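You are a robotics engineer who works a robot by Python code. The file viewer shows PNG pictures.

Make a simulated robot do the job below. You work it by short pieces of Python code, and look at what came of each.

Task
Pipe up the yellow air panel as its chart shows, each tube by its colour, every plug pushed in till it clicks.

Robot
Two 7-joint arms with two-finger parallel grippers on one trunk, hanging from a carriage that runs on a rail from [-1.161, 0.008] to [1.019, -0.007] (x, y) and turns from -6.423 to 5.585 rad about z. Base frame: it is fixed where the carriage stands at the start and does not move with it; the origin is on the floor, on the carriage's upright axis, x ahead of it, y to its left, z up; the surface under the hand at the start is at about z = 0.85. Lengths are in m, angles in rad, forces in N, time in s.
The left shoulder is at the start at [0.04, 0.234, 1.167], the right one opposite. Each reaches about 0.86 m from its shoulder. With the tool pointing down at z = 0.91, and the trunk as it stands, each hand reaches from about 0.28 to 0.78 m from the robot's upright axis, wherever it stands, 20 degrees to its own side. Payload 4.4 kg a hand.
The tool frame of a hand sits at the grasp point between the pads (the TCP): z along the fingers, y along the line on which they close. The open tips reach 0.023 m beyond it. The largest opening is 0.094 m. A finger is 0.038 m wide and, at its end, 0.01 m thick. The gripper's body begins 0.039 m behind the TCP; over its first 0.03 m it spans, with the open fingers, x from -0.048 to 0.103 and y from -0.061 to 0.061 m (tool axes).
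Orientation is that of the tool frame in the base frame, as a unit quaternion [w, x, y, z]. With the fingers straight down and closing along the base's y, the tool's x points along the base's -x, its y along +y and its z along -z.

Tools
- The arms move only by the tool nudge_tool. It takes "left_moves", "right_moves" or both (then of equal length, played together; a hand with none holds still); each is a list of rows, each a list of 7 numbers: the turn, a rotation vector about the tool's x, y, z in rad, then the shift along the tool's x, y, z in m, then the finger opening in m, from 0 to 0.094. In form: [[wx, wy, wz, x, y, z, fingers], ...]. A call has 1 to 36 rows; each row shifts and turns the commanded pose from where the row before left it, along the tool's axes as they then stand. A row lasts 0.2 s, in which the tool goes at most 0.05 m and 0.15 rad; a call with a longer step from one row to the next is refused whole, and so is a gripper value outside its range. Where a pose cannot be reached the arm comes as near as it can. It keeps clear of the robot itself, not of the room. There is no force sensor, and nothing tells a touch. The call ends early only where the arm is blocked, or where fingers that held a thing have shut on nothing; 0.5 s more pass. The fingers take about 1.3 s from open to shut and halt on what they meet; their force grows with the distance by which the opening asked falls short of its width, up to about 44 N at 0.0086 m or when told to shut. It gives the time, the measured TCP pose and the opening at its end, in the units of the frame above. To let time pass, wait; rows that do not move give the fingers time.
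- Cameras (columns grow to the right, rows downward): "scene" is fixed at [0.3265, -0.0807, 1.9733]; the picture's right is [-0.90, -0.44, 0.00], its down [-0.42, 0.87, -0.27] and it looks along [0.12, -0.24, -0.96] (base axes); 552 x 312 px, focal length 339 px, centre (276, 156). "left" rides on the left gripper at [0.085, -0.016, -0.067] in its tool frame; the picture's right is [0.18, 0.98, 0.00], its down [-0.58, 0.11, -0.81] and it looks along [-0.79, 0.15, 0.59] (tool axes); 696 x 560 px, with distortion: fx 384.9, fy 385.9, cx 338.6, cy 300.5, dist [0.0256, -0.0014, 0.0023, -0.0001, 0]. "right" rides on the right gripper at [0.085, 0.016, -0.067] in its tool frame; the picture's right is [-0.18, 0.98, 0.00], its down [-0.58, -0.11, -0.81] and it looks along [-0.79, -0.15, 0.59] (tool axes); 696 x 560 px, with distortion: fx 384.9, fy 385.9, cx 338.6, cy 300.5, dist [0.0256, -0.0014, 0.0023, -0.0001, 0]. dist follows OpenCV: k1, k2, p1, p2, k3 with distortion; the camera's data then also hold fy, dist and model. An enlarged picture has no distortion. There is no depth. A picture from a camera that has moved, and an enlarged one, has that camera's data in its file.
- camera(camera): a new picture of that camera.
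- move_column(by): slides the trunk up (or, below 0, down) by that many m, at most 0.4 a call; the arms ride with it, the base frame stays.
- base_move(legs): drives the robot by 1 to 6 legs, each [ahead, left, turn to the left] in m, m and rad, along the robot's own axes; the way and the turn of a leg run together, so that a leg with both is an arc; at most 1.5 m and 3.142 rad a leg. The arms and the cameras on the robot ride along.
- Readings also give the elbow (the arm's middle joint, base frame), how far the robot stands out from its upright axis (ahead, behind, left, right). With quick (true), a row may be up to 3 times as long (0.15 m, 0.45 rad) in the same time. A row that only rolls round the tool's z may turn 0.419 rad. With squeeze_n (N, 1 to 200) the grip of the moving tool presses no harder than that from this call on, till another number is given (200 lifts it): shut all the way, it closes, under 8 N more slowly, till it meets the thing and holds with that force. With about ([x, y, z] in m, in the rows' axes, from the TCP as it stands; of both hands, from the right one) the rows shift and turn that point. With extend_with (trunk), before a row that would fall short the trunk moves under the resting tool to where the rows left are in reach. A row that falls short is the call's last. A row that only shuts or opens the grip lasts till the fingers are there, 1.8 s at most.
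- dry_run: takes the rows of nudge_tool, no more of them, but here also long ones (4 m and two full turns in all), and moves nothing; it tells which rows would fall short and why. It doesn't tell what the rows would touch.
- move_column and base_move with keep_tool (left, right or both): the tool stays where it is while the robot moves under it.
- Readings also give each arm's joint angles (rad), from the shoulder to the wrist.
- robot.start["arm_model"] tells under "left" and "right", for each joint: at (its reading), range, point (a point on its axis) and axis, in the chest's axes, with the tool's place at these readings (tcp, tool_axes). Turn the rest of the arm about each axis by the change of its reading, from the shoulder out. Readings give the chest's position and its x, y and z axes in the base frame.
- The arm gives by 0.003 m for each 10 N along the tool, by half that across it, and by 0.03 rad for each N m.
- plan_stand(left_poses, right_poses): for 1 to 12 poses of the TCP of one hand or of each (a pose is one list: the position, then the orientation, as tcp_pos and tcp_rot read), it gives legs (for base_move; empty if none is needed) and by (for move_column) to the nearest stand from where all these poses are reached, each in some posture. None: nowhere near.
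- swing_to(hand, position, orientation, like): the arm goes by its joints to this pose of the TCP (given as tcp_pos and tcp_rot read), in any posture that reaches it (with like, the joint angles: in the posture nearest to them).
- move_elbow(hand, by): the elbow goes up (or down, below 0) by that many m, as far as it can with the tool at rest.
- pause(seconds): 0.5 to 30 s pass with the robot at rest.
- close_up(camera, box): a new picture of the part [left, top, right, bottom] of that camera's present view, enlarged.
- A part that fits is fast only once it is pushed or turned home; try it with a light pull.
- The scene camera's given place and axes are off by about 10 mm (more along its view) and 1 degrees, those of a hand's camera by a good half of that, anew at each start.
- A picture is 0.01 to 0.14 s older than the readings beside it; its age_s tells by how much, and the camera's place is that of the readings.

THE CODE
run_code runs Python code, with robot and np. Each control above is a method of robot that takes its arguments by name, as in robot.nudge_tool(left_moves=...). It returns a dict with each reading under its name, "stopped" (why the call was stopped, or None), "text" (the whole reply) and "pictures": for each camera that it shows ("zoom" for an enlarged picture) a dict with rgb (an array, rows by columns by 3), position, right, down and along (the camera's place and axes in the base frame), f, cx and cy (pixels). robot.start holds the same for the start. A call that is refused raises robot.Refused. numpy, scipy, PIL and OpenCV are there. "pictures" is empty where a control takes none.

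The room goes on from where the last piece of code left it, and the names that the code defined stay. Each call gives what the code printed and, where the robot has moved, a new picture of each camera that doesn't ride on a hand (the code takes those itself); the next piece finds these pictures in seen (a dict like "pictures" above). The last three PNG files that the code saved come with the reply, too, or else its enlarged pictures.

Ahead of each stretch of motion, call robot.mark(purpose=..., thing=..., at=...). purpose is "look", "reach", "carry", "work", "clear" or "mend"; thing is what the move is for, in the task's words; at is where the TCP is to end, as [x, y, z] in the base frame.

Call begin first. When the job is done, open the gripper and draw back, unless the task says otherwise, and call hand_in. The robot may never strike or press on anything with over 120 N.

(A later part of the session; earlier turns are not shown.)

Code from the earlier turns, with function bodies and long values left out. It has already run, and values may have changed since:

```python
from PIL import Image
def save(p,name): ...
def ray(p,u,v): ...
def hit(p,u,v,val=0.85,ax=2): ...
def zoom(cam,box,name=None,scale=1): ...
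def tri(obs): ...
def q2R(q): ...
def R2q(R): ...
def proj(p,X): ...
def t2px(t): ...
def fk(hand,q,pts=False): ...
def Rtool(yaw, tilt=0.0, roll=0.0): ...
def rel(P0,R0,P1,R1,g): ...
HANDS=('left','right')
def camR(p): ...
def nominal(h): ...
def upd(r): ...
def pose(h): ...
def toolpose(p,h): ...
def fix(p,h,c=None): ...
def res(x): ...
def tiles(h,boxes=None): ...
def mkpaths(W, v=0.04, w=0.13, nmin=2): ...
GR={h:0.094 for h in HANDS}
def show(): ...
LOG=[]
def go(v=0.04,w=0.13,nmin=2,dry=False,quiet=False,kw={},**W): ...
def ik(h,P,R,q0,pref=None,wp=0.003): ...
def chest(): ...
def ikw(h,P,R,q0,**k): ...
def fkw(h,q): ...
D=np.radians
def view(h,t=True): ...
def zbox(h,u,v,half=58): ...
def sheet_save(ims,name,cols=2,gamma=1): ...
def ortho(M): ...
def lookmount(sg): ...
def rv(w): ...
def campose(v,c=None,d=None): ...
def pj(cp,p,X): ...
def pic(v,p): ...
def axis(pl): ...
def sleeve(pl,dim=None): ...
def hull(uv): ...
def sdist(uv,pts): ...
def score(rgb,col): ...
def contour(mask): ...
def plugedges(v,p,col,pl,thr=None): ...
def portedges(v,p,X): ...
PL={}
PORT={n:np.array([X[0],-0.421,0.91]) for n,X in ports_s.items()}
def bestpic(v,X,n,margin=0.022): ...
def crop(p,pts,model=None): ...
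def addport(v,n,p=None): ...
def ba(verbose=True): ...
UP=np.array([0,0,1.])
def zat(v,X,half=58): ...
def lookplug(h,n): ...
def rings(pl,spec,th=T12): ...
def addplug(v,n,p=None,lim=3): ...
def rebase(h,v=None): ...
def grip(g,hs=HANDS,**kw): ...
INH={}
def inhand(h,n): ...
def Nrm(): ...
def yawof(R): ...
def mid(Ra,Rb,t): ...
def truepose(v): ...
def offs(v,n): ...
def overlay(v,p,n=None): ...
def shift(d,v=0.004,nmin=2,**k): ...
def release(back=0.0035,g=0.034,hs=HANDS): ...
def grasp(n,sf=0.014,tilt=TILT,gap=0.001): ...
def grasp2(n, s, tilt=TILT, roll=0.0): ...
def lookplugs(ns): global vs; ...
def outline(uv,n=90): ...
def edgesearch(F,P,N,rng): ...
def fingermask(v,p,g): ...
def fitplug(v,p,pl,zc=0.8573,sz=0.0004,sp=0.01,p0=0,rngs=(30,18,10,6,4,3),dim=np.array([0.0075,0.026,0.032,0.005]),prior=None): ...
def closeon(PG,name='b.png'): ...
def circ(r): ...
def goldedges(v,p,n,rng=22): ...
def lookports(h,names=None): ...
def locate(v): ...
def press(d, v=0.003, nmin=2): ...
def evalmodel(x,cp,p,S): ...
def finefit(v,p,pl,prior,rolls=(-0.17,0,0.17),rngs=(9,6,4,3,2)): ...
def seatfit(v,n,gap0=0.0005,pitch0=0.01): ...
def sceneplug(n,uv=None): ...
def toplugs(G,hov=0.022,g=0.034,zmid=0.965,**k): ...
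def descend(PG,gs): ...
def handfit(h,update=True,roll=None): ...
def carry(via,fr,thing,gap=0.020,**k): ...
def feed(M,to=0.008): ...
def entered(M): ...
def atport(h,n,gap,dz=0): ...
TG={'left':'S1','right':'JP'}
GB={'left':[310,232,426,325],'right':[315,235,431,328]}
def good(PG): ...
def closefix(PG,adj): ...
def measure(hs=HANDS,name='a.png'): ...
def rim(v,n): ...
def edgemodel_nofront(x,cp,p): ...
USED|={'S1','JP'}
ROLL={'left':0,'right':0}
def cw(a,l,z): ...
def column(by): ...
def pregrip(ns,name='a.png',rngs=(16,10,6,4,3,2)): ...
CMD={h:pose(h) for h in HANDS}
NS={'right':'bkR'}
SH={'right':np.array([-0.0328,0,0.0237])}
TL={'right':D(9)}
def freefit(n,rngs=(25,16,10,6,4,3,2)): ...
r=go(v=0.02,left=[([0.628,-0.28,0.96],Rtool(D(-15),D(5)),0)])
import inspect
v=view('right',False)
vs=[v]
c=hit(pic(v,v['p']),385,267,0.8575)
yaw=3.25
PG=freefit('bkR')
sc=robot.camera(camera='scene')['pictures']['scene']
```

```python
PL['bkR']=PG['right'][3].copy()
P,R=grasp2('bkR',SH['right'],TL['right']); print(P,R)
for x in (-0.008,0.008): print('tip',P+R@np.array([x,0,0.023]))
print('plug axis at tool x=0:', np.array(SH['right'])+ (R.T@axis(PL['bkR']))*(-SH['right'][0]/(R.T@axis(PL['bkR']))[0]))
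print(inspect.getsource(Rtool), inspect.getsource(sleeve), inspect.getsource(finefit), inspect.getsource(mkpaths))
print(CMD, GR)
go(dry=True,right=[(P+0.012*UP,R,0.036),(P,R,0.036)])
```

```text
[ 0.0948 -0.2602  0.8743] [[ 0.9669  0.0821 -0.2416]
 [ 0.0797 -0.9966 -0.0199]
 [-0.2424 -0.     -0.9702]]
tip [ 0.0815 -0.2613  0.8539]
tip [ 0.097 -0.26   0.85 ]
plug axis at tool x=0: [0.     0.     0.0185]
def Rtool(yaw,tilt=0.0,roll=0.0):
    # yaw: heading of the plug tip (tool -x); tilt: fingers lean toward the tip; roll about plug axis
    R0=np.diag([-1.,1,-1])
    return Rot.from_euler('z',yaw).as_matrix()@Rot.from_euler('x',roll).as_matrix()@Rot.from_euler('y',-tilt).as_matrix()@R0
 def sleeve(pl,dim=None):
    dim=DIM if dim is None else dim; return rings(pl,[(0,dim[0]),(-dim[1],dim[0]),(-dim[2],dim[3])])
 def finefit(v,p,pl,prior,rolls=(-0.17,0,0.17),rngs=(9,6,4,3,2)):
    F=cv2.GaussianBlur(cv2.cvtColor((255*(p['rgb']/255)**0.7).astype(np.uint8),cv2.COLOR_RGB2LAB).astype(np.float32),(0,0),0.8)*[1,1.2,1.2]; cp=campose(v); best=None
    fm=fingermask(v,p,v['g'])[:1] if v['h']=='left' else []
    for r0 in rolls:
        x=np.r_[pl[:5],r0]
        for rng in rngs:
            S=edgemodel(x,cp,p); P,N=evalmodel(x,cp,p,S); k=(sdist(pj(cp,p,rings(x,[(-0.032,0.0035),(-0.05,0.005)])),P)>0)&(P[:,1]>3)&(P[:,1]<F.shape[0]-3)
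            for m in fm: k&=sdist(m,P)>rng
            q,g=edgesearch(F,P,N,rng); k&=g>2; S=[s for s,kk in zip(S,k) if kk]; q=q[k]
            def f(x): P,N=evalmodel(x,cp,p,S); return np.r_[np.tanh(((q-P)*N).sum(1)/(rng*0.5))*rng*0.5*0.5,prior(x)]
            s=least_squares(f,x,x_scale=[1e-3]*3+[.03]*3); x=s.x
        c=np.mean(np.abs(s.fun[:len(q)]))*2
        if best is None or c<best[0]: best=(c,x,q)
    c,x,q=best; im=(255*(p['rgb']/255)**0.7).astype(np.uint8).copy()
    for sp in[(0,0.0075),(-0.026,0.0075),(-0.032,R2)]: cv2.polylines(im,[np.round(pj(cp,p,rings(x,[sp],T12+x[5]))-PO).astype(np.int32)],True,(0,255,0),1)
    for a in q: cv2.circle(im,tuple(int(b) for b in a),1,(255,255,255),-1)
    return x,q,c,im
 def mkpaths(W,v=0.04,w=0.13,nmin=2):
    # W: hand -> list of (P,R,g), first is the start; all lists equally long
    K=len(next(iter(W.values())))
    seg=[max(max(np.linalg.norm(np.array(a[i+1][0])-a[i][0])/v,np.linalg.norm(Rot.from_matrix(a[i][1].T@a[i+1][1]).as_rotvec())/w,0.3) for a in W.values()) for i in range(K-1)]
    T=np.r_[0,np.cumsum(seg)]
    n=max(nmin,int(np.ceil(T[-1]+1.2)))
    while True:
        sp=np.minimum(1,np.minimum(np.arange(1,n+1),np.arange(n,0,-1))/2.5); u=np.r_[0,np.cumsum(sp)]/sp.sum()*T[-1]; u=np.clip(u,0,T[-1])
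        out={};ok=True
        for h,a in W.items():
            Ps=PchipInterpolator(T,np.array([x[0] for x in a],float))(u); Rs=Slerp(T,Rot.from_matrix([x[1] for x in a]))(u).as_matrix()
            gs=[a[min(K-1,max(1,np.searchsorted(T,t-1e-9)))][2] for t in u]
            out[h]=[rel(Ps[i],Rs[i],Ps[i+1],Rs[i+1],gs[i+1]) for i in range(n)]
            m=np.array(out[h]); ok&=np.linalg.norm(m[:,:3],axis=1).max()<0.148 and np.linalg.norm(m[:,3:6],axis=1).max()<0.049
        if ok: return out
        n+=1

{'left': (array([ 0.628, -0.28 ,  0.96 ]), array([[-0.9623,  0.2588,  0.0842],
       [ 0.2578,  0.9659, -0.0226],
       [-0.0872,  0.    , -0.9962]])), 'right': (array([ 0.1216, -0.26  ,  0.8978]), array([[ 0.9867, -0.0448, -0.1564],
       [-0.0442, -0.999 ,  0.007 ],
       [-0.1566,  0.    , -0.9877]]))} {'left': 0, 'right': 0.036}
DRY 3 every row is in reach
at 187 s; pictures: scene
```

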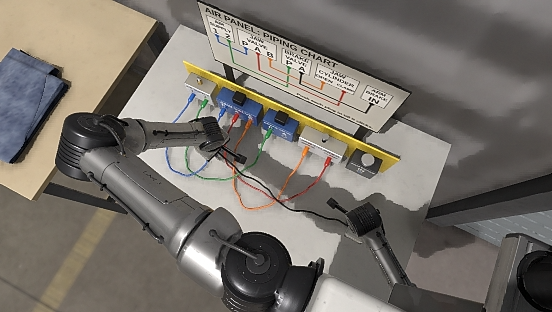

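```python
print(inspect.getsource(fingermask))
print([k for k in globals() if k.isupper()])
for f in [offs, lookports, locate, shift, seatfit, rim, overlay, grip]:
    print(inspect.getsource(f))
print(PORT, USED, Nrm())
```

```text
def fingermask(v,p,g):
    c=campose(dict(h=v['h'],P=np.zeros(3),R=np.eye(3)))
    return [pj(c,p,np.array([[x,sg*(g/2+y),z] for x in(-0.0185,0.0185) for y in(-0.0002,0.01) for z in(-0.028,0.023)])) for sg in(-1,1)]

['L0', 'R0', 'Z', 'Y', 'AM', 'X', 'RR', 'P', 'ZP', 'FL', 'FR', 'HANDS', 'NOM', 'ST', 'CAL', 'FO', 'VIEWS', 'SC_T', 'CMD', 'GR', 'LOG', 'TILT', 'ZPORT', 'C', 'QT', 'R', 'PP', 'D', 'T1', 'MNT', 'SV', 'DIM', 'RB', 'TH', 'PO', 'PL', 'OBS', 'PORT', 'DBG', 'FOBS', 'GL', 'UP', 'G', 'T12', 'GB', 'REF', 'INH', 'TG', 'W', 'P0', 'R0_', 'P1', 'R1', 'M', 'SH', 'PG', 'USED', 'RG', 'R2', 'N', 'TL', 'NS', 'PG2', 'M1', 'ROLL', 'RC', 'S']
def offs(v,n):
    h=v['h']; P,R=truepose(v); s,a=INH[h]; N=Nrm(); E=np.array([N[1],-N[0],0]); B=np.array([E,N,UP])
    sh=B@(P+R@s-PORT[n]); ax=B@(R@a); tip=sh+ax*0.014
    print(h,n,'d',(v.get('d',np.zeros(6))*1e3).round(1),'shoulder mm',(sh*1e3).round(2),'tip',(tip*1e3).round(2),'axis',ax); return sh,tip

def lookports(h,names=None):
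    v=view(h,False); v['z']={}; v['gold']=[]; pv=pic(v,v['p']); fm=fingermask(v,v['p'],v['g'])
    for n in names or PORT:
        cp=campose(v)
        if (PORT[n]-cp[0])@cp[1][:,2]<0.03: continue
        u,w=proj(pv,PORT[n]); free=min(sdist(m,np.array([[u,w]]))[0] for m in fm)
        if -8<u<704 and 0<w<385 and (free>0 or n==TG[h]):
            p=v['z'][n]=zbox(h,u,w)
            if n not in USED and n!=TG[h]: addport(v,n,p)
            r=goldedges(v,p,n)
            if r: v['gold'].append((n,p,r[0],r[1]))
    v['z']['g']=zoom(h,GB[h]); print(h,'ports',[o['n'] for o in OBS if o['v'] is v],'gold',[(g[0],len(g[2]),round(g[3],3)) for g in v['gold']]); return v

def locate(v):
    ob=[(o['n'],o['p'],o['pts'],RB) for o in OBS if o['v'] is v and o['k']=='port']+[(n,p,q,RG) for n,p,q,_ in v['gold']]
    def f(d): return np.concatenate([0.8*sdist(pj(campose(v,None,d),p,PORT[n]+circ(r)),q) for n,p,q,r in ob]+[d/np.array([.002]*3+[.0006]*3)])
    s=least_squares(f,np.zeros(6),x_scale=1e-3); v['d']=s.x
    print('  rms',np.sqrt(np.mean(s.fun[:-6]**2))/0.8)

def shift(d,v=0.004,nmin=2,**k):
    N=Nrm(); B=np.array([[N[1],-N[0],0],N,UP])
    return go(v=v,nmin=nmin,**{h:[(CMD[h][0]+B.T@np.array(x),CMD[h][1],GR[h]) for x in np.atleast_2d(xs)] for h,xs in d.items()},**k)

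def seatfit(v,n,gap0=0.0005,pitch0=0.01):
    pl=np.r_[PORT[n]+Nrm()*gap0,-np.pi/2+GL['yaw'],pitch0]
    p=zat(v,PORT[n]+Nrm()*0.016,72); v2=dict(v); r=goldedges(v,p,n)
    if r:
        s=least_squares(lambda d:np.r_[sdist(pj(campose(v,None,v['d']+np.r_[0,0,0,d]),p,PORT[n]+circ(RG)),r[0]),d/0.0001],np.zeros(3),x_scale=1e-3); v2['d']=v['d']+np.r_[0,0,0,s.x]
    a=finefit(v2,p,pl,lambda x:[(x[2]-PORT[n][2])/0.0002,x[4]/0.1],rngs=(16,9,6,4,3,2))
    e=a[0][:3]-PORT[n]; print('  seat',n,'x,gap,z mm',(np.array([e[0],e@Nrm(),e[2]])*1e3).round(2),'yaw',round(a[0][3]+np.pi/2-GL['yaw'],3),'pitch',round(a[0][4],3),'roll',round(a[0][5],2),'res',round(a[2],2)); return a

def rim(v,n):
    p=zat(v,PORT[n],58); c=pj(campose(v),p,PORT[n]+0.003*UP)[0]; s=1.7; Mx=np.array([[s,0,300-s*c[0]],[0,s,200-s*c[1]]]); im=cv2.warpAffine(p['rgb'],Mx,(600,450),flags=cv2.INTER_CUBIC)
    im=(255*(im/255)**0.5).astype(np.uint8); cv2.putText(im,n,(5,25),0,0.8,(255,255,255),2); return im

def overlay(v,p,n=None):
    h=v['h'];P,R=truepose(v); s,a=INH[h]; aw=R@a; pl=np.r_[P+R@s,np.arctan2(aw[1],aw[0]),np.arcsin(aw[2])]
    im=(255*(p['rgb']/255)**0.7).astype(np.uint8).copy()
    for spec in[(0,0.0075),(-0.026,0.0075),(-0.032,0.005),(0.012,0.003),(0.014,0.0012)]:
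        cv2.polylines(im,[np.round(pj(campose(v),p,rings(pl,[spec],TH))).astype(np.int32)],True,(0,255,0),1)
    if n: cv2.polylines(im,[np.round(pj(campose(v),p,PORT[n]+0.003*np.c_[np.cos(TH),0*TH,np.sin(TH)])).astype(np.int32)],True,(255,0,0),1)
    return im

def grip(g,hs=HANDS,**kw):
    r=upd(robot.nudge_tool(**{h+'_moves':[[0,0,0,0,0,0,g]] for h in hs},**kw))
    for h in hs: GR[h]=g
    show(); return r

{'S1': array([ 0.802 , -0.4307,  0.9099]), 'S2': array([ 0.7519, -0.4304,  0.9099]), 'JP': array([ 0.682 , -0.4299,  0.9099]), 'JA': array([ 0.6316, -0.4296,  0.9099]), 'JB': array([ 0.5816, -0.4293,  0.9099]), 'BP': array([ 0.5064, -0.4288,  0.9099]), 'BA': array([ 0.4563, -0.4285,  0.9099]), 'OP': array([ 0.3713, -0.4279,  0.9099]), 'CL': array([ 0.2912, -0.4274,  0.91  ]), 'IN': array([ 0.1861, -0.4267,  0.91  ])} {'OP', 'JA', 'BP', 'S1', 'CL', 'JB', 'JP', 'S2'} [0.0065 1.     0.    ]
at 187 s; pictures: none, as the robot has not moved
```

```python
for c,s in LOG[-5:]:
    print(s['t'],[(h,c[h][0].round(3),c[h][1][:,0].round(2)) for h in HANDS])
z=zoom('scene',[200,130,380,250],'a.png',2)
vl=view('left',False); Image.fromarray((255*(vl['p']['rgb']/255)**0.7).astype(np.uint8)).save('b.png')
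```

```text
127.0 [('left', array([-0.07,  0.1 ,  0.4 ]), array([ 0.95,  0.29, -0.09])), ('right', array([-0.363, -0.35 ,  0.416]), array([-0.73, -0.68, -0.07]))]
147.9 [('left', array([-0.073, -0.281,  1.485]), array([-0.96,  0.26, -0.09])), ('right', array([-0.413, -0.381,  0.977]), array([ 0.73,  0.68, -0.07]))]
182.7 [('left', array([ 0.615, -0.28 ,  1.05 ]), array([-0.96,  0.26, -0.09])), ('right', array([-0.187, -0.272,  0.977]), array([ 0.98,  0.18, -0.07]))]
185.2 [('left', array([ 0.615, -0.28 ,  1.05 ]), array([-0.96,  0.26, -0.09])), ('right', array([ 0.122, -0.26 ,  0.898]), array([ 0.99, -0.04, -0.16]))]
186.9 [('left', array([ 0.628, -0.28 ,  0.96 ]), array([-0.96,  0.26, -0.09])), ('right', array([ 0.122, -0.26 ,  0.898]), array([ 0.99, -0.04, -0.16]))]
at 187 s; pictures: a.png, b.png
```

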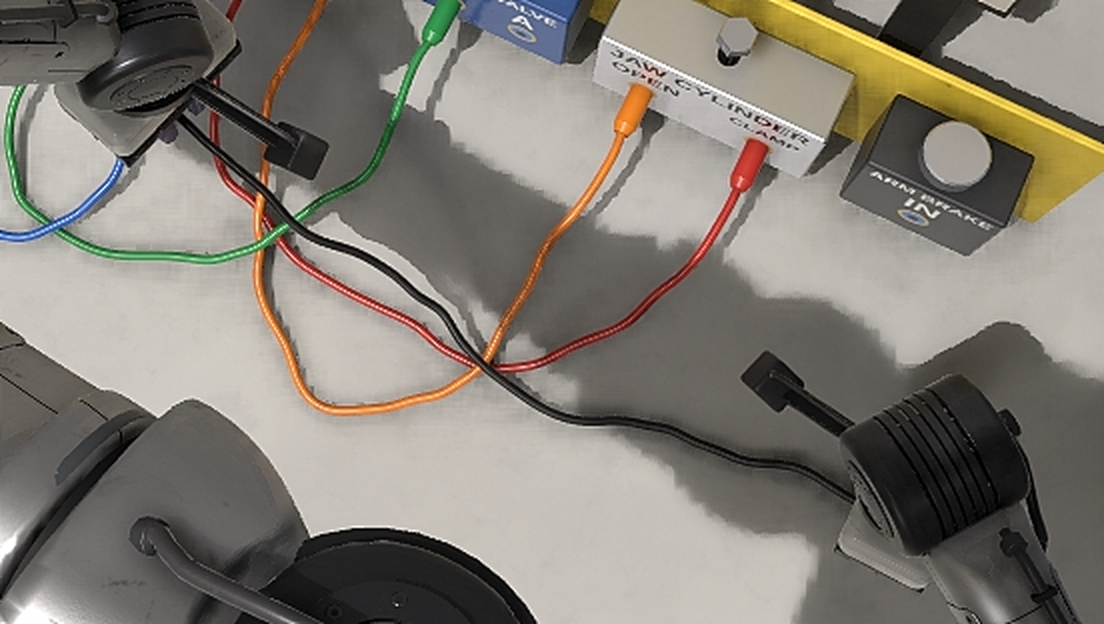

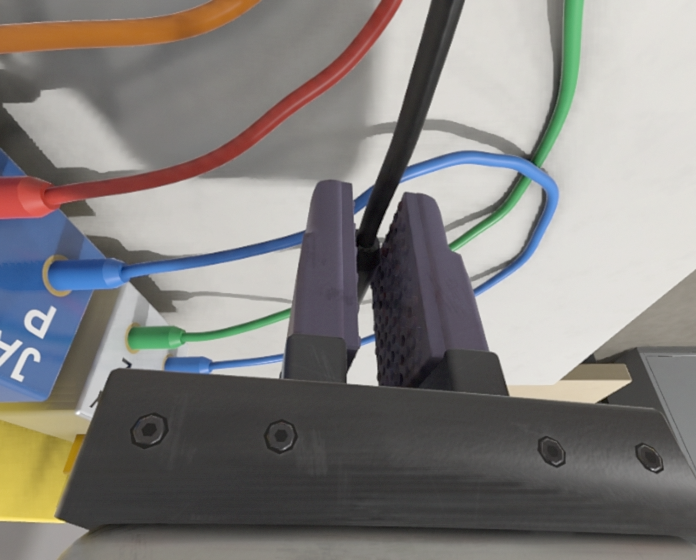

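```python
SH={'right':[-0.033,0,0.0240]}; TL={'right':D(6.5)}
P,R=grasp2('bkR',SH['right'],TL['right']); print(P,'corner z',(P+R@np.array([0.0185,0,0.023]))[2])
rebase('right')
robot.mark(purpose='reach',thing='black tube, second plug',at=list(map(float,P)))
r=go(v=0.01,w=0.05,right=[(P+np.array([0.003,0,0.012]),R,0.030),(P,R,0.030)])
if r: PG=freefit('bkR',rngs=(16,10,6,4,3,2)); P,R=pose('right'); print('corner z',(P+R@np.array([0.0185,0,0.023]))[2])
```

```text
[ 0.0944 -0.2603  0.8762] corner z 0.849936271484444
left [ 0.6278 -0.2809  0.9591] err mm [-0.2 -0.9 -0.9] rot err [-0.002  0.003 -0.001] g 0.0134 q [1.166, 1.426, -2.129, 1.831, 1.016, -0.712, 2.021] elbow [0.7051, -0.1042, 1.3807]
right [ 0.0954 -0.2615  0.8763] err mm [ 1.  -1.2  0.1] rot err [ 0.    -0.003  0.   ] g 0.0305 q [0.028, 0.093, -0.953, 1.667, -0.051, -1.761, 2.442] elbow [-0.1414, -0.0737, 1.0545]
t 188.3 stopped None [0.1037, 0.0, -1.564] [0.341, 0.094, 0.669, 0.312] [0.1011, 0.0002, 1.4284]
{'right': (array([-0.0323, -0.    ,  0.0237]), array([-0.9928, -0.002 ,  0.1198]), np.float64(0.2837361618095423), array([ 0.0592, -0.2645,  0.8595,  3.222 ,  0.0785]))} -0.13065713748325455
corner z 0.8501030021990247
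at 188 s; pictures: scene, a.png
```

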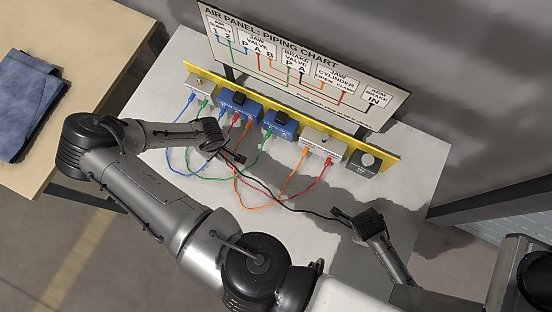

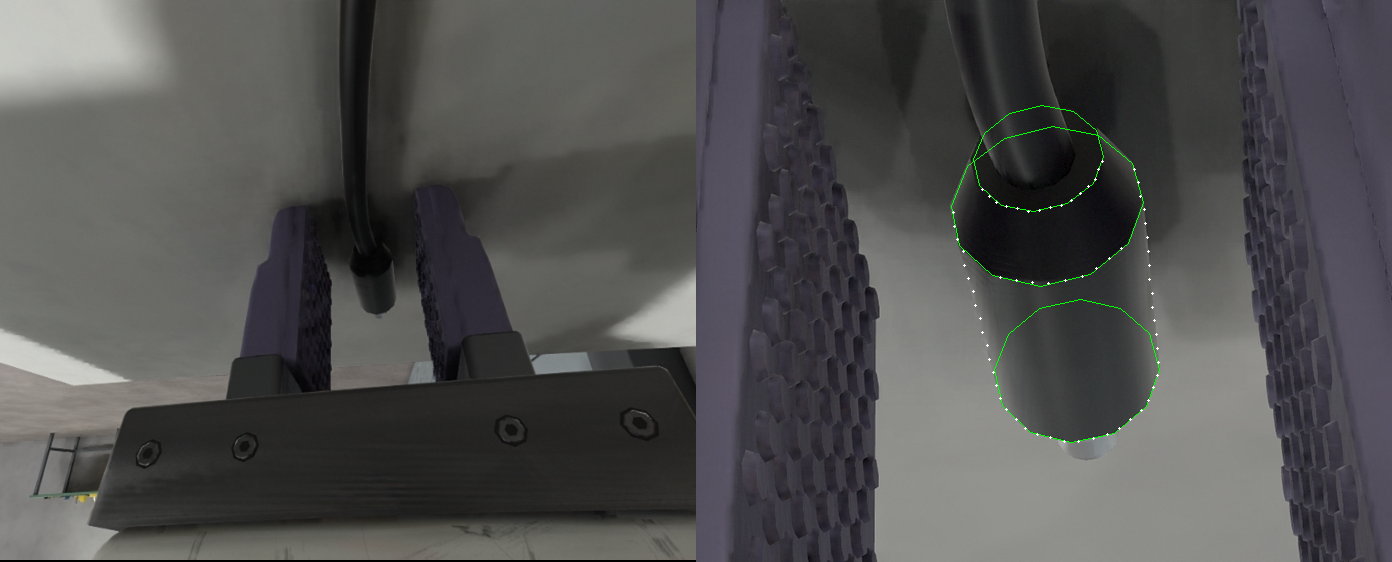

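```python
closefix(PG,{})
ims=[handfit(h,False) for h in HANDS]; sheet_save(ims,'a.png'); print(INH)
TG={'left':'BA','right':'IN'}; ROLL={'left':D(8),'right':D(22)}
for h in HANDS:
    P,R=atport(h,TG[h],0); print(h,P,'tool z',R[:,2])
    for y in(-0.013,0.013): print('  box corner rel port',(P+R@np.array([-0.048,y,-0.045])-PORT[TG[h]]).round(4))
```

```text
left [ 0.6279 -0.281   0.959 ] err mm [-0.1 -1.  -1. ] rot err [-0.002  0.003 -0.001] g 0.0134 q [1.166, 1.426, -2.129, 1.831, 1.016, -0.712, 2.021] elbow [0.7051, -0.1042, 1.3807]
right [ 0.0955 -0.2619  0.8762] err mm [ 1.1 -1.6  0. ] rot err [ 0.    -0.005  0.   ] g 0.0135 q [0.028, 0.093, -0.951, 1.669, -0.049, -1.759, 2.442] elbow [-0.1414, -0.0737, 1.0545]
t 189.3 stopped None [0.1037, 0.0, -1.564] [0.341, 0.094, 0.67, 0.312] [0.1011, 0.0002, 1.4283]
left in hand [-0.0304  0.      0.0214] [-0.9963  0.      0.086 ] -> [-0.0303 -0.0001  0.0215] [-0.9964 -0.0025  0.0849] 0.4
right in hand [-0.0323 -0.      0.0237] [-0.9928 -0.      0.1198] -> [-0.0327  0.0001  0.0235] [-0.993   0.0064  0.1179] 0.42
{'left': (array([-0.0304,  0.    ,  0.0214]), array([-0.9963,  0.    ,  0.086 ])), 'right': (array([-0.0323, -0.    ,  0.0237]), array([-0.9928, -0.    ,  0.1198]))}
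left [ 0.4539 -0.3963  0.9284] tool z [ 0.1381 -0.0869 -0.9866]
  box corner rel port [-0.0224 -0.0117  0.0652]
  box corner rel port [ 0.0034 -0.0118  0.0688]
right [ 0.1789 -0.3918  0.9282] tool z [ 0.3711 -0.1222 -0.9205]
  box corner rel port [-0.0383 -0.0071  0.0601]
  box corner rel port [-0.0142 -0.0073  0.0698]
at 189 s; pictures: scene, a.png
```

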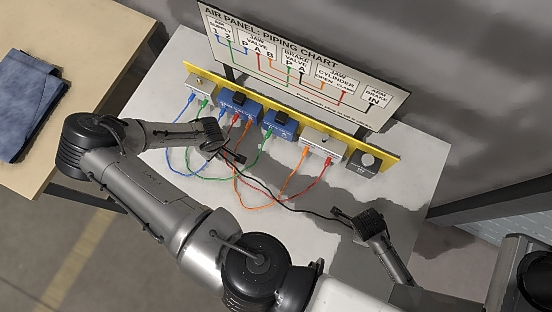

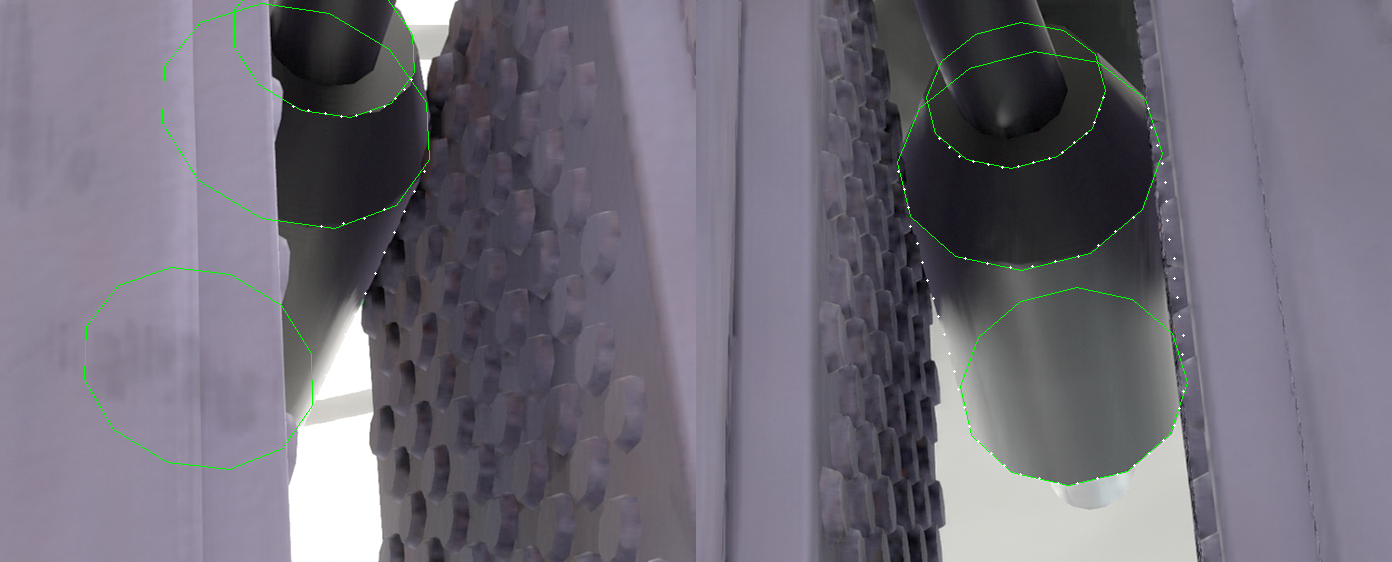

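```python
INH['right']=(np.array([-0.0326,0,0.0236]),np.array([-0.993,0,0.118]))
for h in HANDS: rebase(h)
via={'left':[(0.620,-0.283,0.985),(0.545,-0.305,1.0),(0.458,-0.335,0.972)],'right':[(0.099,-0.265,0.94),(0.135,-0.30,0.99),(0.174,-0.331,0.97)]}
r=carry(via,[0.1,0.6,0.95],'black tube',gap=0.022)
if r:
    M=measure()
    sheet_save([handfit(h,False) for h in HANDS],'b.png')
```

```text
left [ 0.453  -0.3737  0.9299] err mm [-1.   0.6  1.5] rot err [ 0.     0.002 -0.   ] g 0.0134 q [1.185, 0.956, -2.147, 1.834, 0.813, -0.923, 1.267] elbow [0.631, -0.2487, 1.3247]
right [ 0.1803 -0.3681  0.9264] err mm [ 1.2  1.4 -1.7] rot err [ 0.     0.003 -0.002] g 0.0135 q [0.456, 0.208, -1.223, 1.614, 0.52, -1.187, 1.229] elbow [-0.1798, -0.2189, 1.0974]
t 193.1 stopped None [0.1037, 0.0, -1.564] [0.421, 0.094, 0.607, 0.353] [0.1012, 0.0003, 1.4279]
left ports [] gold [('JA', 32, np.float64(1.009)), ('JB', 31, np.float64(1.008)), ('OP', 32, np.float64(1.009))]
  rms 0.6989022502701975
    [('JA', 32), ('JB', 32), ('OP', 32)]
  rms 0.45302610811975186
left BA d [-1.2 -1.  -0.4  0.7  0.  -0.7] shoulder mm [-0.43 22.61  0.84] tip [-0.44  8.61  0.85] axis [-0.0008 -1.      0.0011]
right ports [] gold [('CL', 33, np.float64(0.998)), ('IN', 17, np.float64(1.012))]
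  rms 0.6105904399589096
    [('CL', 33), ('IN', 19)]
  rms 0.5981228782512241
right IN d [-0.3 -1.8  0.8 -0.3  0.1 -0.5] shoulder mm [ 0.87 23.55 -2.27] tip [ 0.85  9.55 -2.27] axis [-0.0016 -1.     -0.0001]
left in hand [-0.0304  0.      0.0214] [-0.9963  0.      0.086 ] -> [-0.0305 -0.      0.0214] [-0.9968  0.0017  0.0796] 0.27
right in hand [-0.0326  0.      0.0236] [-0.993  0.     0.118] -> [-0.0327  0.      0.0235] [-0.9931  0.0014  0.117 ] 0.35
at 193 s; pictures: scene, a.png, b.png
```

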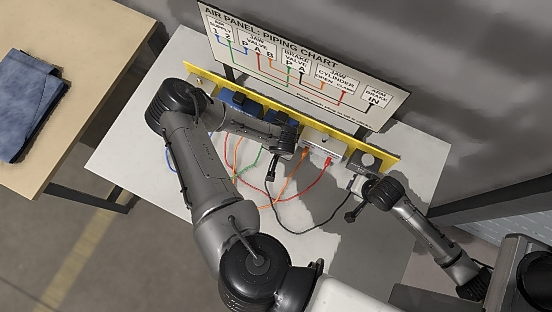

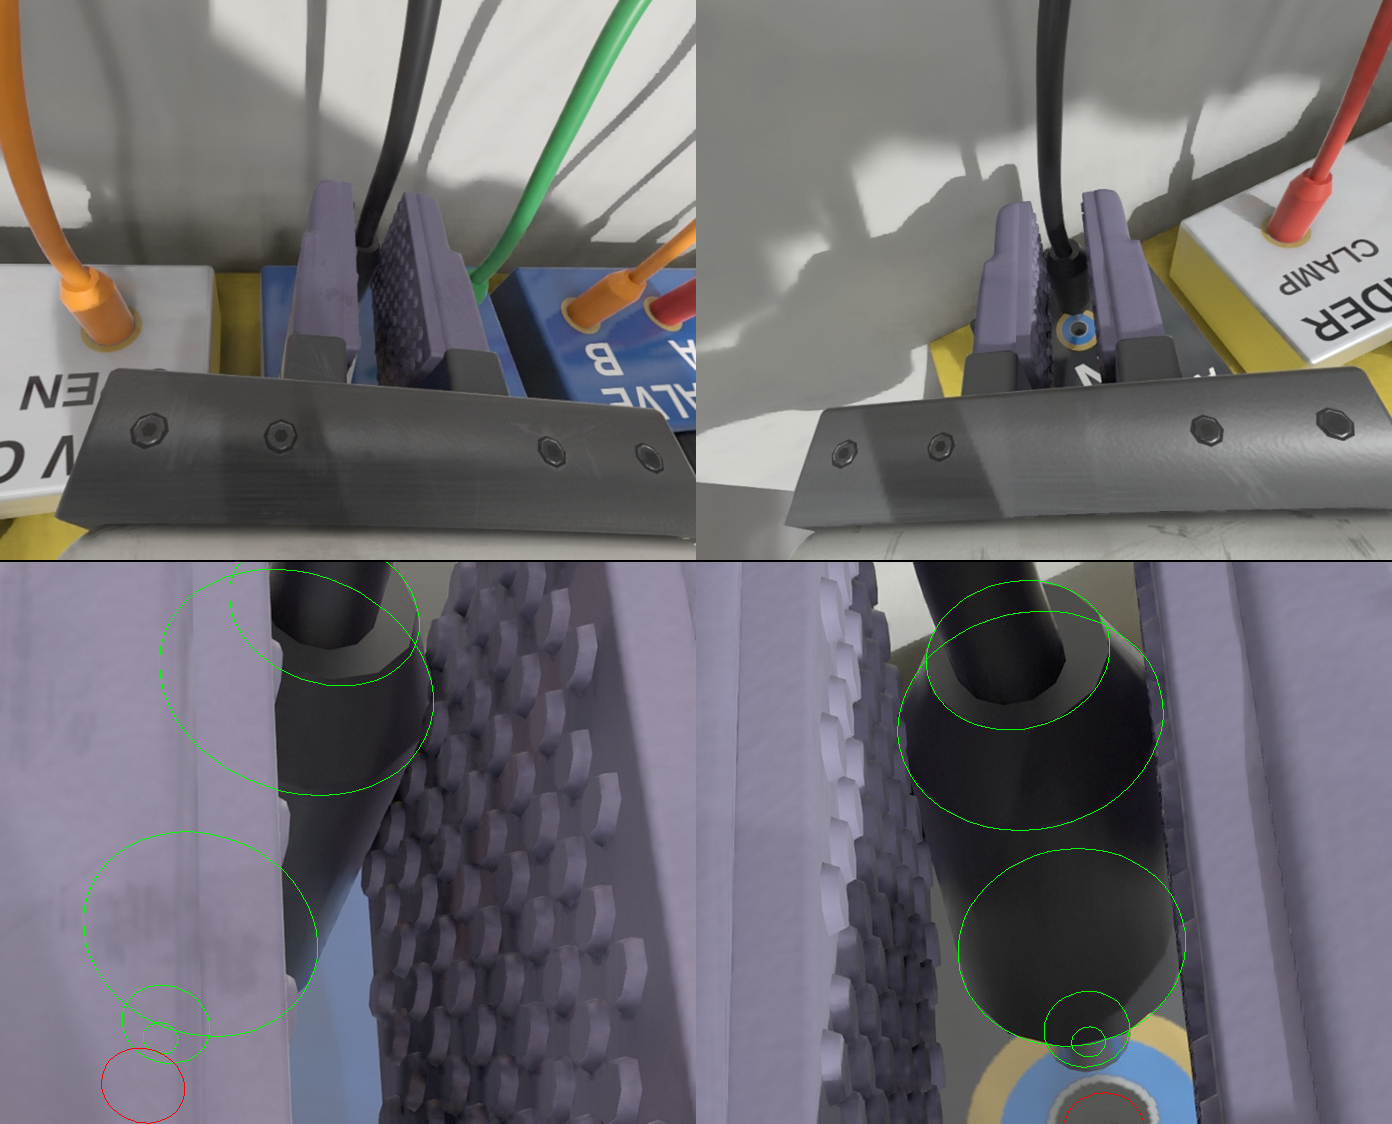

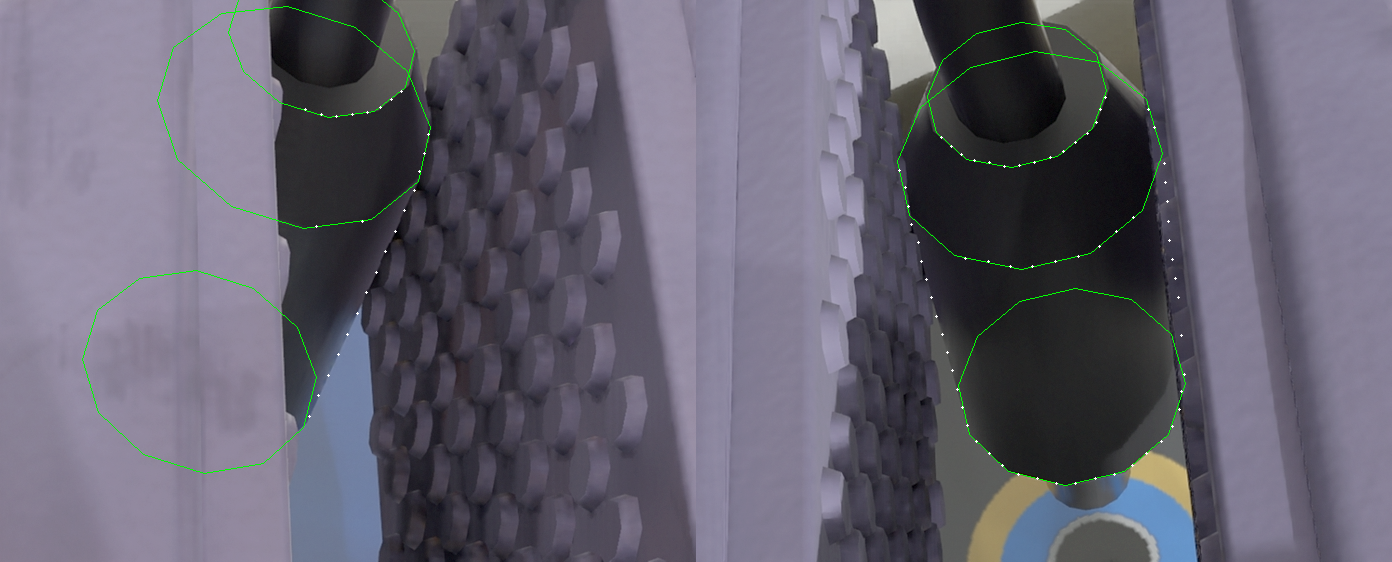

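```python
robot.mark(purpose='work',thing='black tube plugs into brake valve A and arm brake IN',at=list(map(float,atport('left','BA',0)[0])))
M=feed(M); print(entered(M))
zoom('scene',[255,100,395,200],'b.png',2);
```

```text
left [ 0.4546 -0.3859  0.93  ] err mm [0.2 3.  2.2] rot err [-0.003  0.002 -0.002] g 0.0134 q [1.192, 0.941, -2.138, 1.798, 0.846, -0.915, 1.236] elbow [0.629, -0.2545, 1.322]
right [ 0.1794 -0.3812  0.929 ] err mm [ 1.3  3.8 -1.6] rot err [0.005 0.    0.002] g 0.0135 q [0.48, 0.201, -1.21, 1.585, 0.553, -1.183, 1.201] elbow [-0.1732, -0.2264, 1.1042]
t 194.8 stopped None [0.1037, 0.0, -1.564] [0.433, 0.094, 0.603, 0.352] [0.1031, 0.0012, 1.4288]
left ports [] gold [('JA', 26, np.float64(1.013)), ('JB', 27, np.float64(1.002)), ('OP', 13, np.float64(1.002))]
  rms 0.49377146906185887
    [('JA', 25), ('JB', 32), ('OP', 32)]
  rms 0.4288248627574033
left BA d [-0.2 -0.9  1.4 -0.7  0.4 -1.3] shoulder mm [-0.09 10.74  0.32] tip [-0.1  -3.26  0.36] axis [-0.0005 -1.      0.0028]
right ports [] gold [('CL', 33, np.float64(1.004)), ('IN', 12, np.float64(0.993))]
  rms 0.5145400226240238
    [('CL', 33), ('IN', 13)]
  rms 0.5201798191522449
right IN d [-0.6 -0.8 -1.  -0.7 -0.6 -0.6] shoulder mm [-0.26  9.82  0.16] tip [-0.25 -4.18  0.09] axis [ 0.0006 -1.     -0.0047]
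True
at 195 s; pictures: scene, a.png, b.png
```

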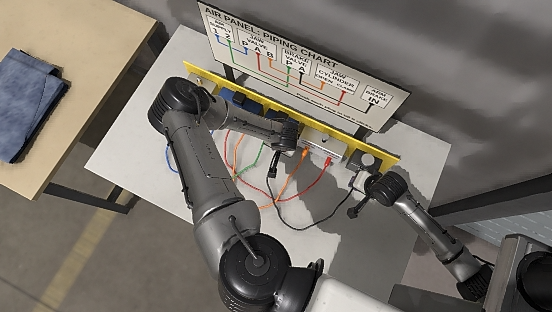

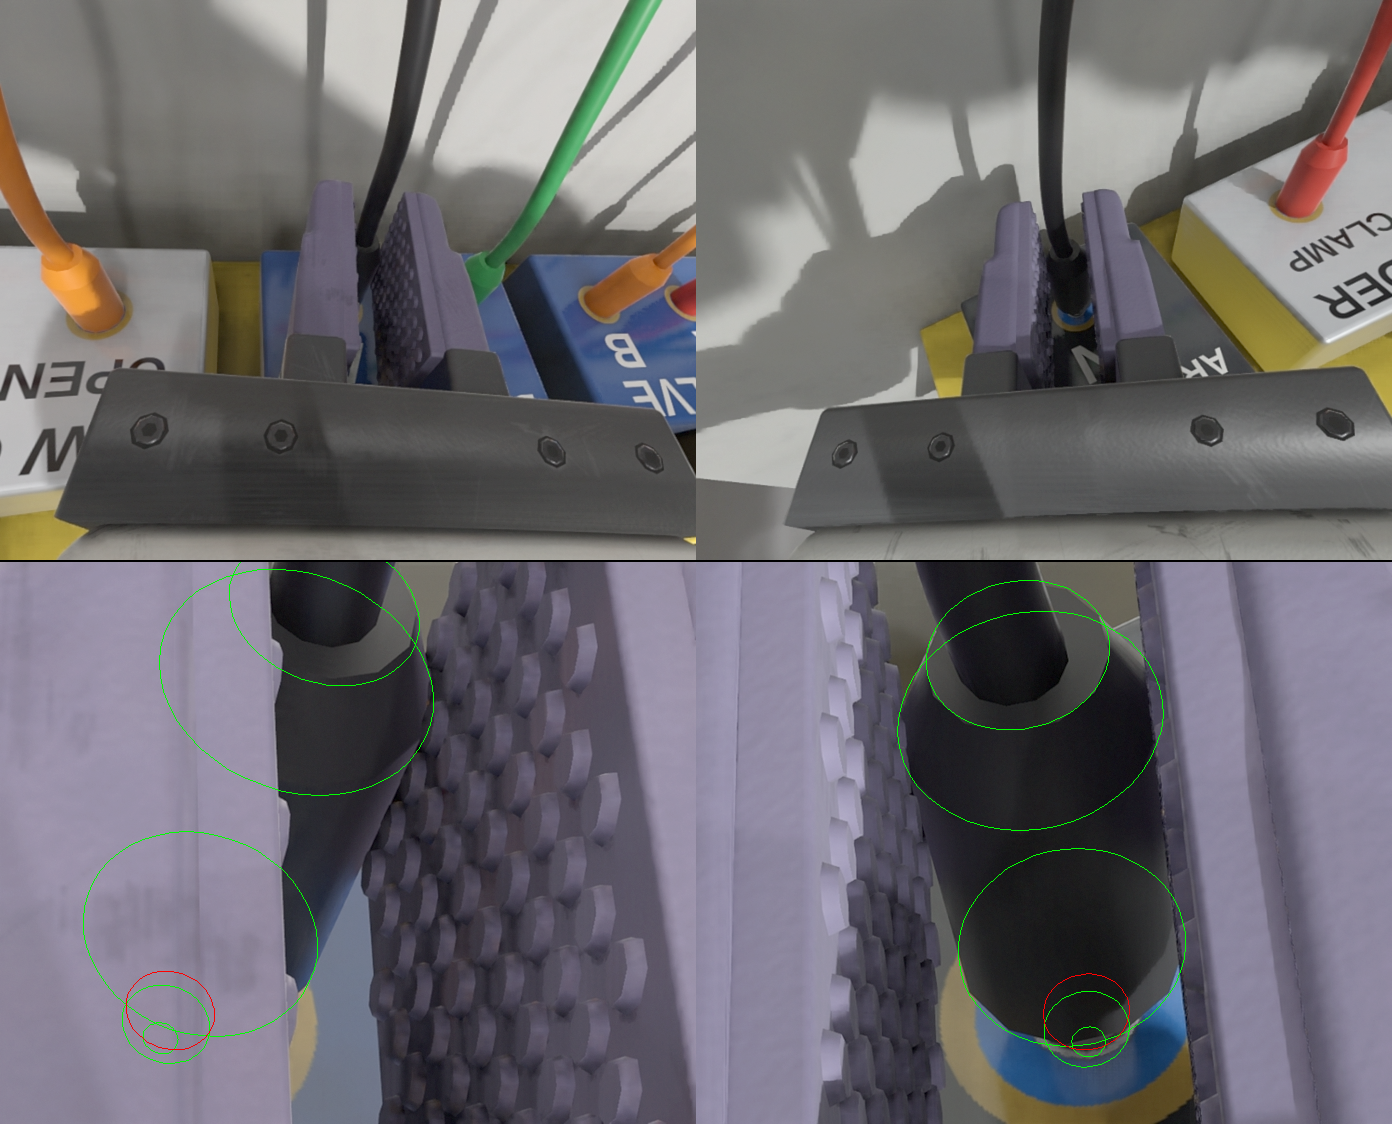

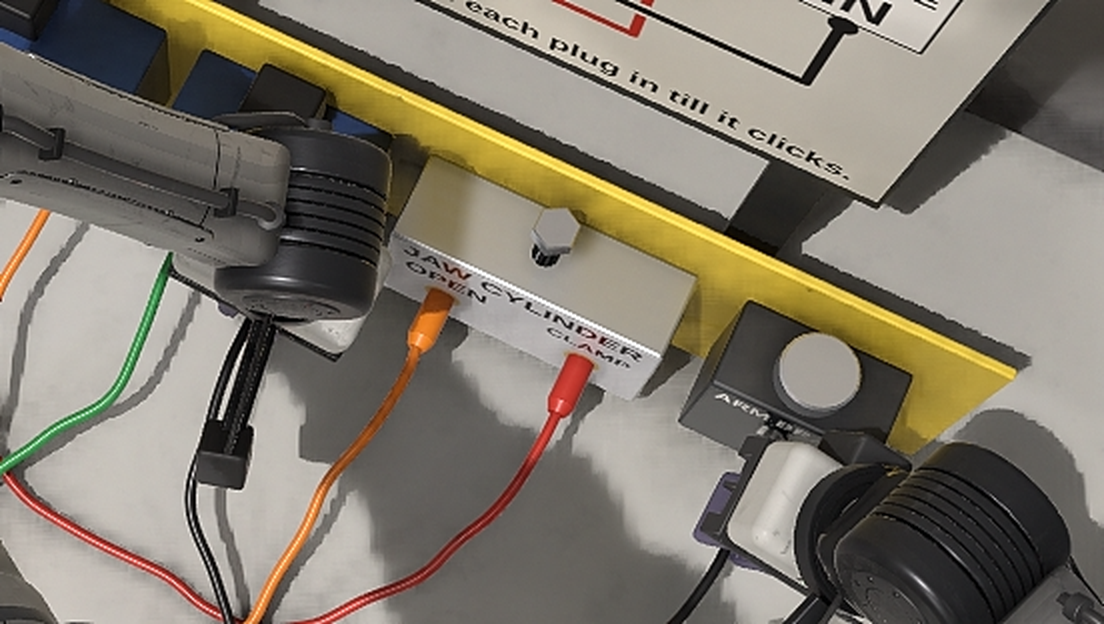

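```python
def press2(d,v=0.003,nmin=2):
    # as press, with lift and tilt in each hand's rolled plane
    N=Nrm(); B=np.array([[N[1],-N[0],0],N,UP]); W={}
    for h,x in d.items():
        Bh=(rv(-N*ROLL[h])@B.T).T
        P,R=CMD[h]; gp=INH[h][0]-INH[h][1]*0.02; R1=rv(-Bh[0]*x[3])@R; W[h]=[(P+R@gp-R1@gp+Bh.T@np.array(x[:3]),R1,GR[h])]
        assert abs(abs(Bh[0]@R[:,1])-1)<0.002,(Bh[0],R[:,1])
    return go(v=v,w=0.03,nmin=nmin,**W)
r=press2({h:[0,-0.0195,0.002-0.5*M[h][1][2],0.012] for h in HANDS},v=0.004)
M=measure()
zoom('scene',[300,120,400,190],'b.png',2);
```

```text
left [ 0.4536 -0.3952  0.9294] err mm [-0.4 13.  -0.1] rot err [ 0.019 -0.005  0.002] g 0.0134 q [1.201, 0.92, -2.126, 1.761, 0.888, -0.918, 1.203] elbow [0.6229, -0.2613, 1.3221]
right [ 0.18   -0.3916  0.9295] err mm [ 2.6 12.7 -2.7] rot err [0.016 0.    0.006] g 0.0135 q [0.497, 0.194, -1.197, 1.553, 0.576, -1.175, 1.175] elbow [-0.1739, -0.2332, 1.1055]
t 196.4 stopped None [0.1037, 0.0, -1.563] [0.444, 0.094, 0.598, 0.35] [0.1013, 0.0044, 1.4288]
left ports [] gold [('JA', 18, np.float64(1.011)), ('JB', 32, np.float64(1.008)), ('BP', 6, np.float64(1.001)), ('OP', 32, np.float64(1.008))]
  rms 0.7539927996570425
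    [('JA', 18), ('JB', 32), ('BP', 6), ('OP', 32)]
  rms 0.5408168289253125
left BA d [-1.4 -0.5  2.7 -0.1 -0.7 -0.4] shoulder mm [-0.19  0.56  0.41] tip [ -0.14 -13.44   0.33] axis [ 0.0031 -1.     -0.0057]
right ports [] gold [('CL', 24, np.float64(1.006)), ('IN', 11, np.float64(1.001))]
  rms 0.4699008182706253
    [('CL', 33), ('IN', 11)]
  rms 0.5006774418713724
right IN d [-0.4 -1.4 -0.6 -1.2  0.1 -1.1] shoulder mm [-0.12  0.06  0.12] tip [ -0.11 -13.94   0.05] axis [ 0.001 -1.    -0.005]
at 196 s; pictures: scene, a.png, b.png
```

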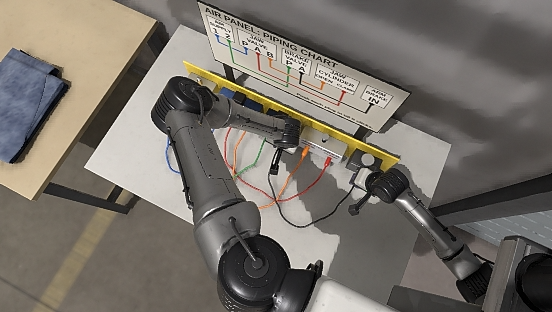

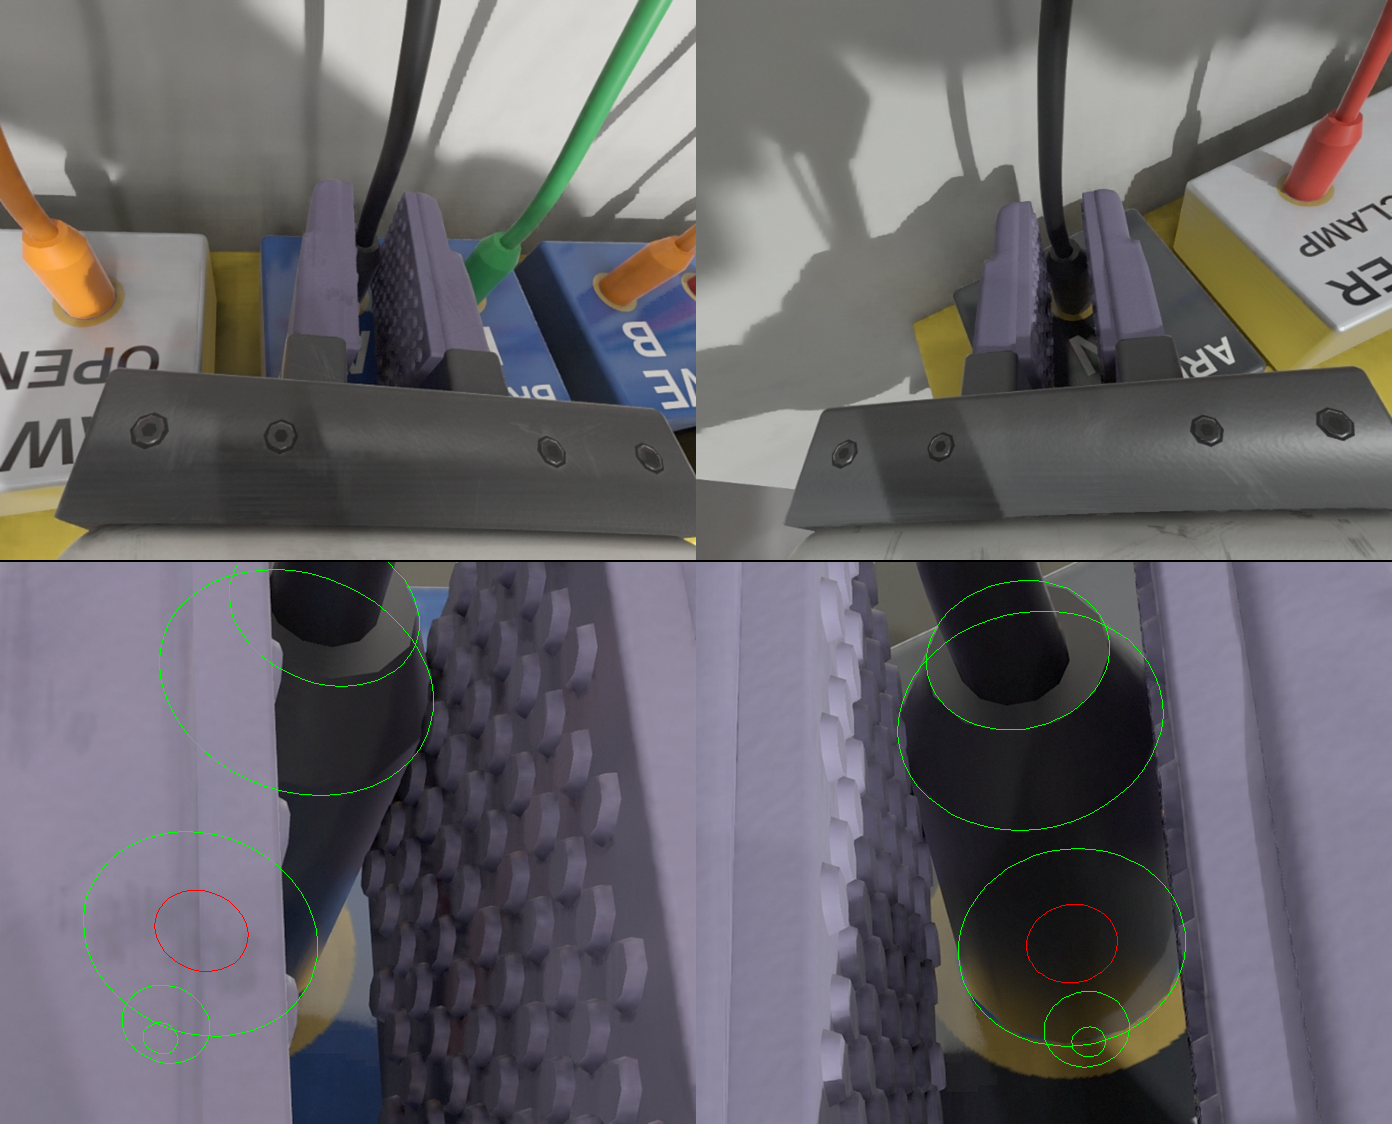

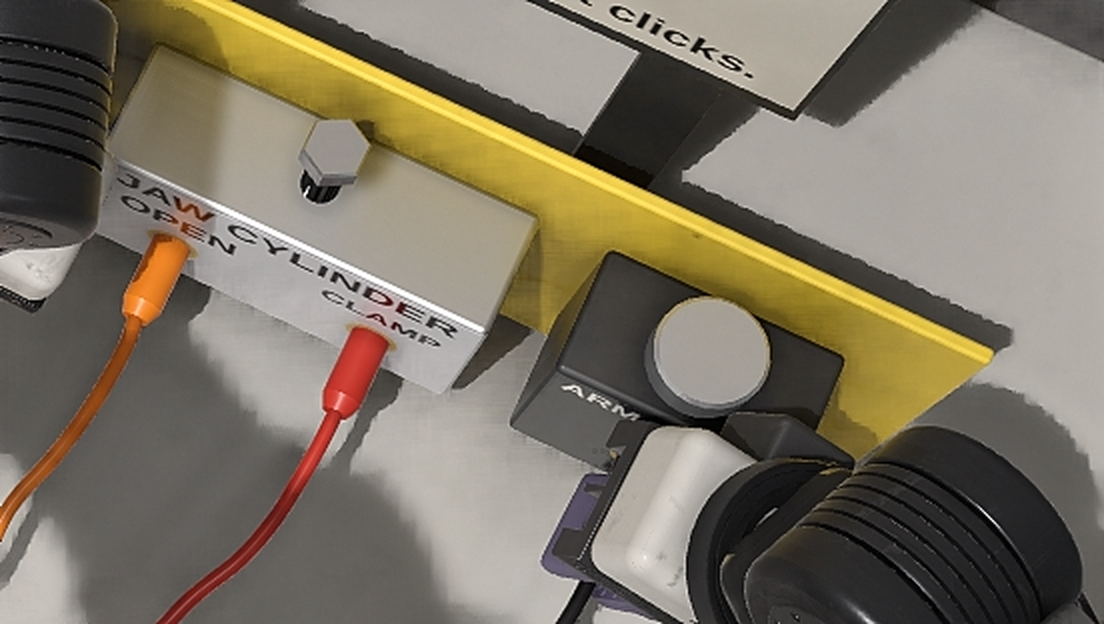

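```python
r=press2({'left':[0,-0.0025,0.0003,0.002],'right':[0,-0.002,0.0003,0.002]})
M=measure()
```

```text
left [ 0.4536 -0.3952  0.9292] err mm [-0.4 15.5 -0.5] rot err [ 0.018 -0.005  0.002] g 0.0134 q [1.201, 0.92, -2.124, 1.761, 0.885, -0.918, 1.204] elbow [0.6229, -0.2613, 1.3221]
right [ 0.1801 -0.3918  0.9295] err mm [ 2.9 14.5 -3. ] rot err [0.023 0.001 0.008] g 0.0135 q [0.501, 0.192, -1.196, 1.548, 0.583, -1.176, 1.169] elbow [-0.172, -0.2348, 1.1017]
t 197.3 stopped None [0.1037, 0.0, -1.564] [0.443, 0.094, 0.598, 0.35] [0.1024, 0.0039, 1.4277]
left ports [] gold [('JA', 18, np.float64(1.008)), ('JB', 32, np.float64(1.006)), ('BP', 6, np.float64(1.0)), ('OP', 32, np.float64(1.009))]
  rms 0.6937418723398239
    [('JA', 18), ('JB', 32), ('BP', 6), ('OP', 32)]
  rms 0.5350922349514973
left BA d [-1.4 -1.1  3.  -0.1 -0.6 -0.3] shoulder mm [-0.18  0.55  0.38] tip [ -0.14 -13.45   0.34] axis [ 0.0032 -1.     -0.0029]
right ports [] gold [('CL', 29, np.float64(1.003)), ('IN', 11, np.float64(1.001))]
  rms 0.499531311439797
    [('CL', 33), ('IN', 11)]
  rms 0.564046396934966
right IN d [-0.2 -2.6 -0.6 -1.3  0.2 -1. ] shoulder mm [-0.03  0.07  0.03] tip [ -0.01 -13.93  -0.11] axis [ 0.0018 -0.9999 -0.0093]
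at 197 s; pictures: scene, a.png
```

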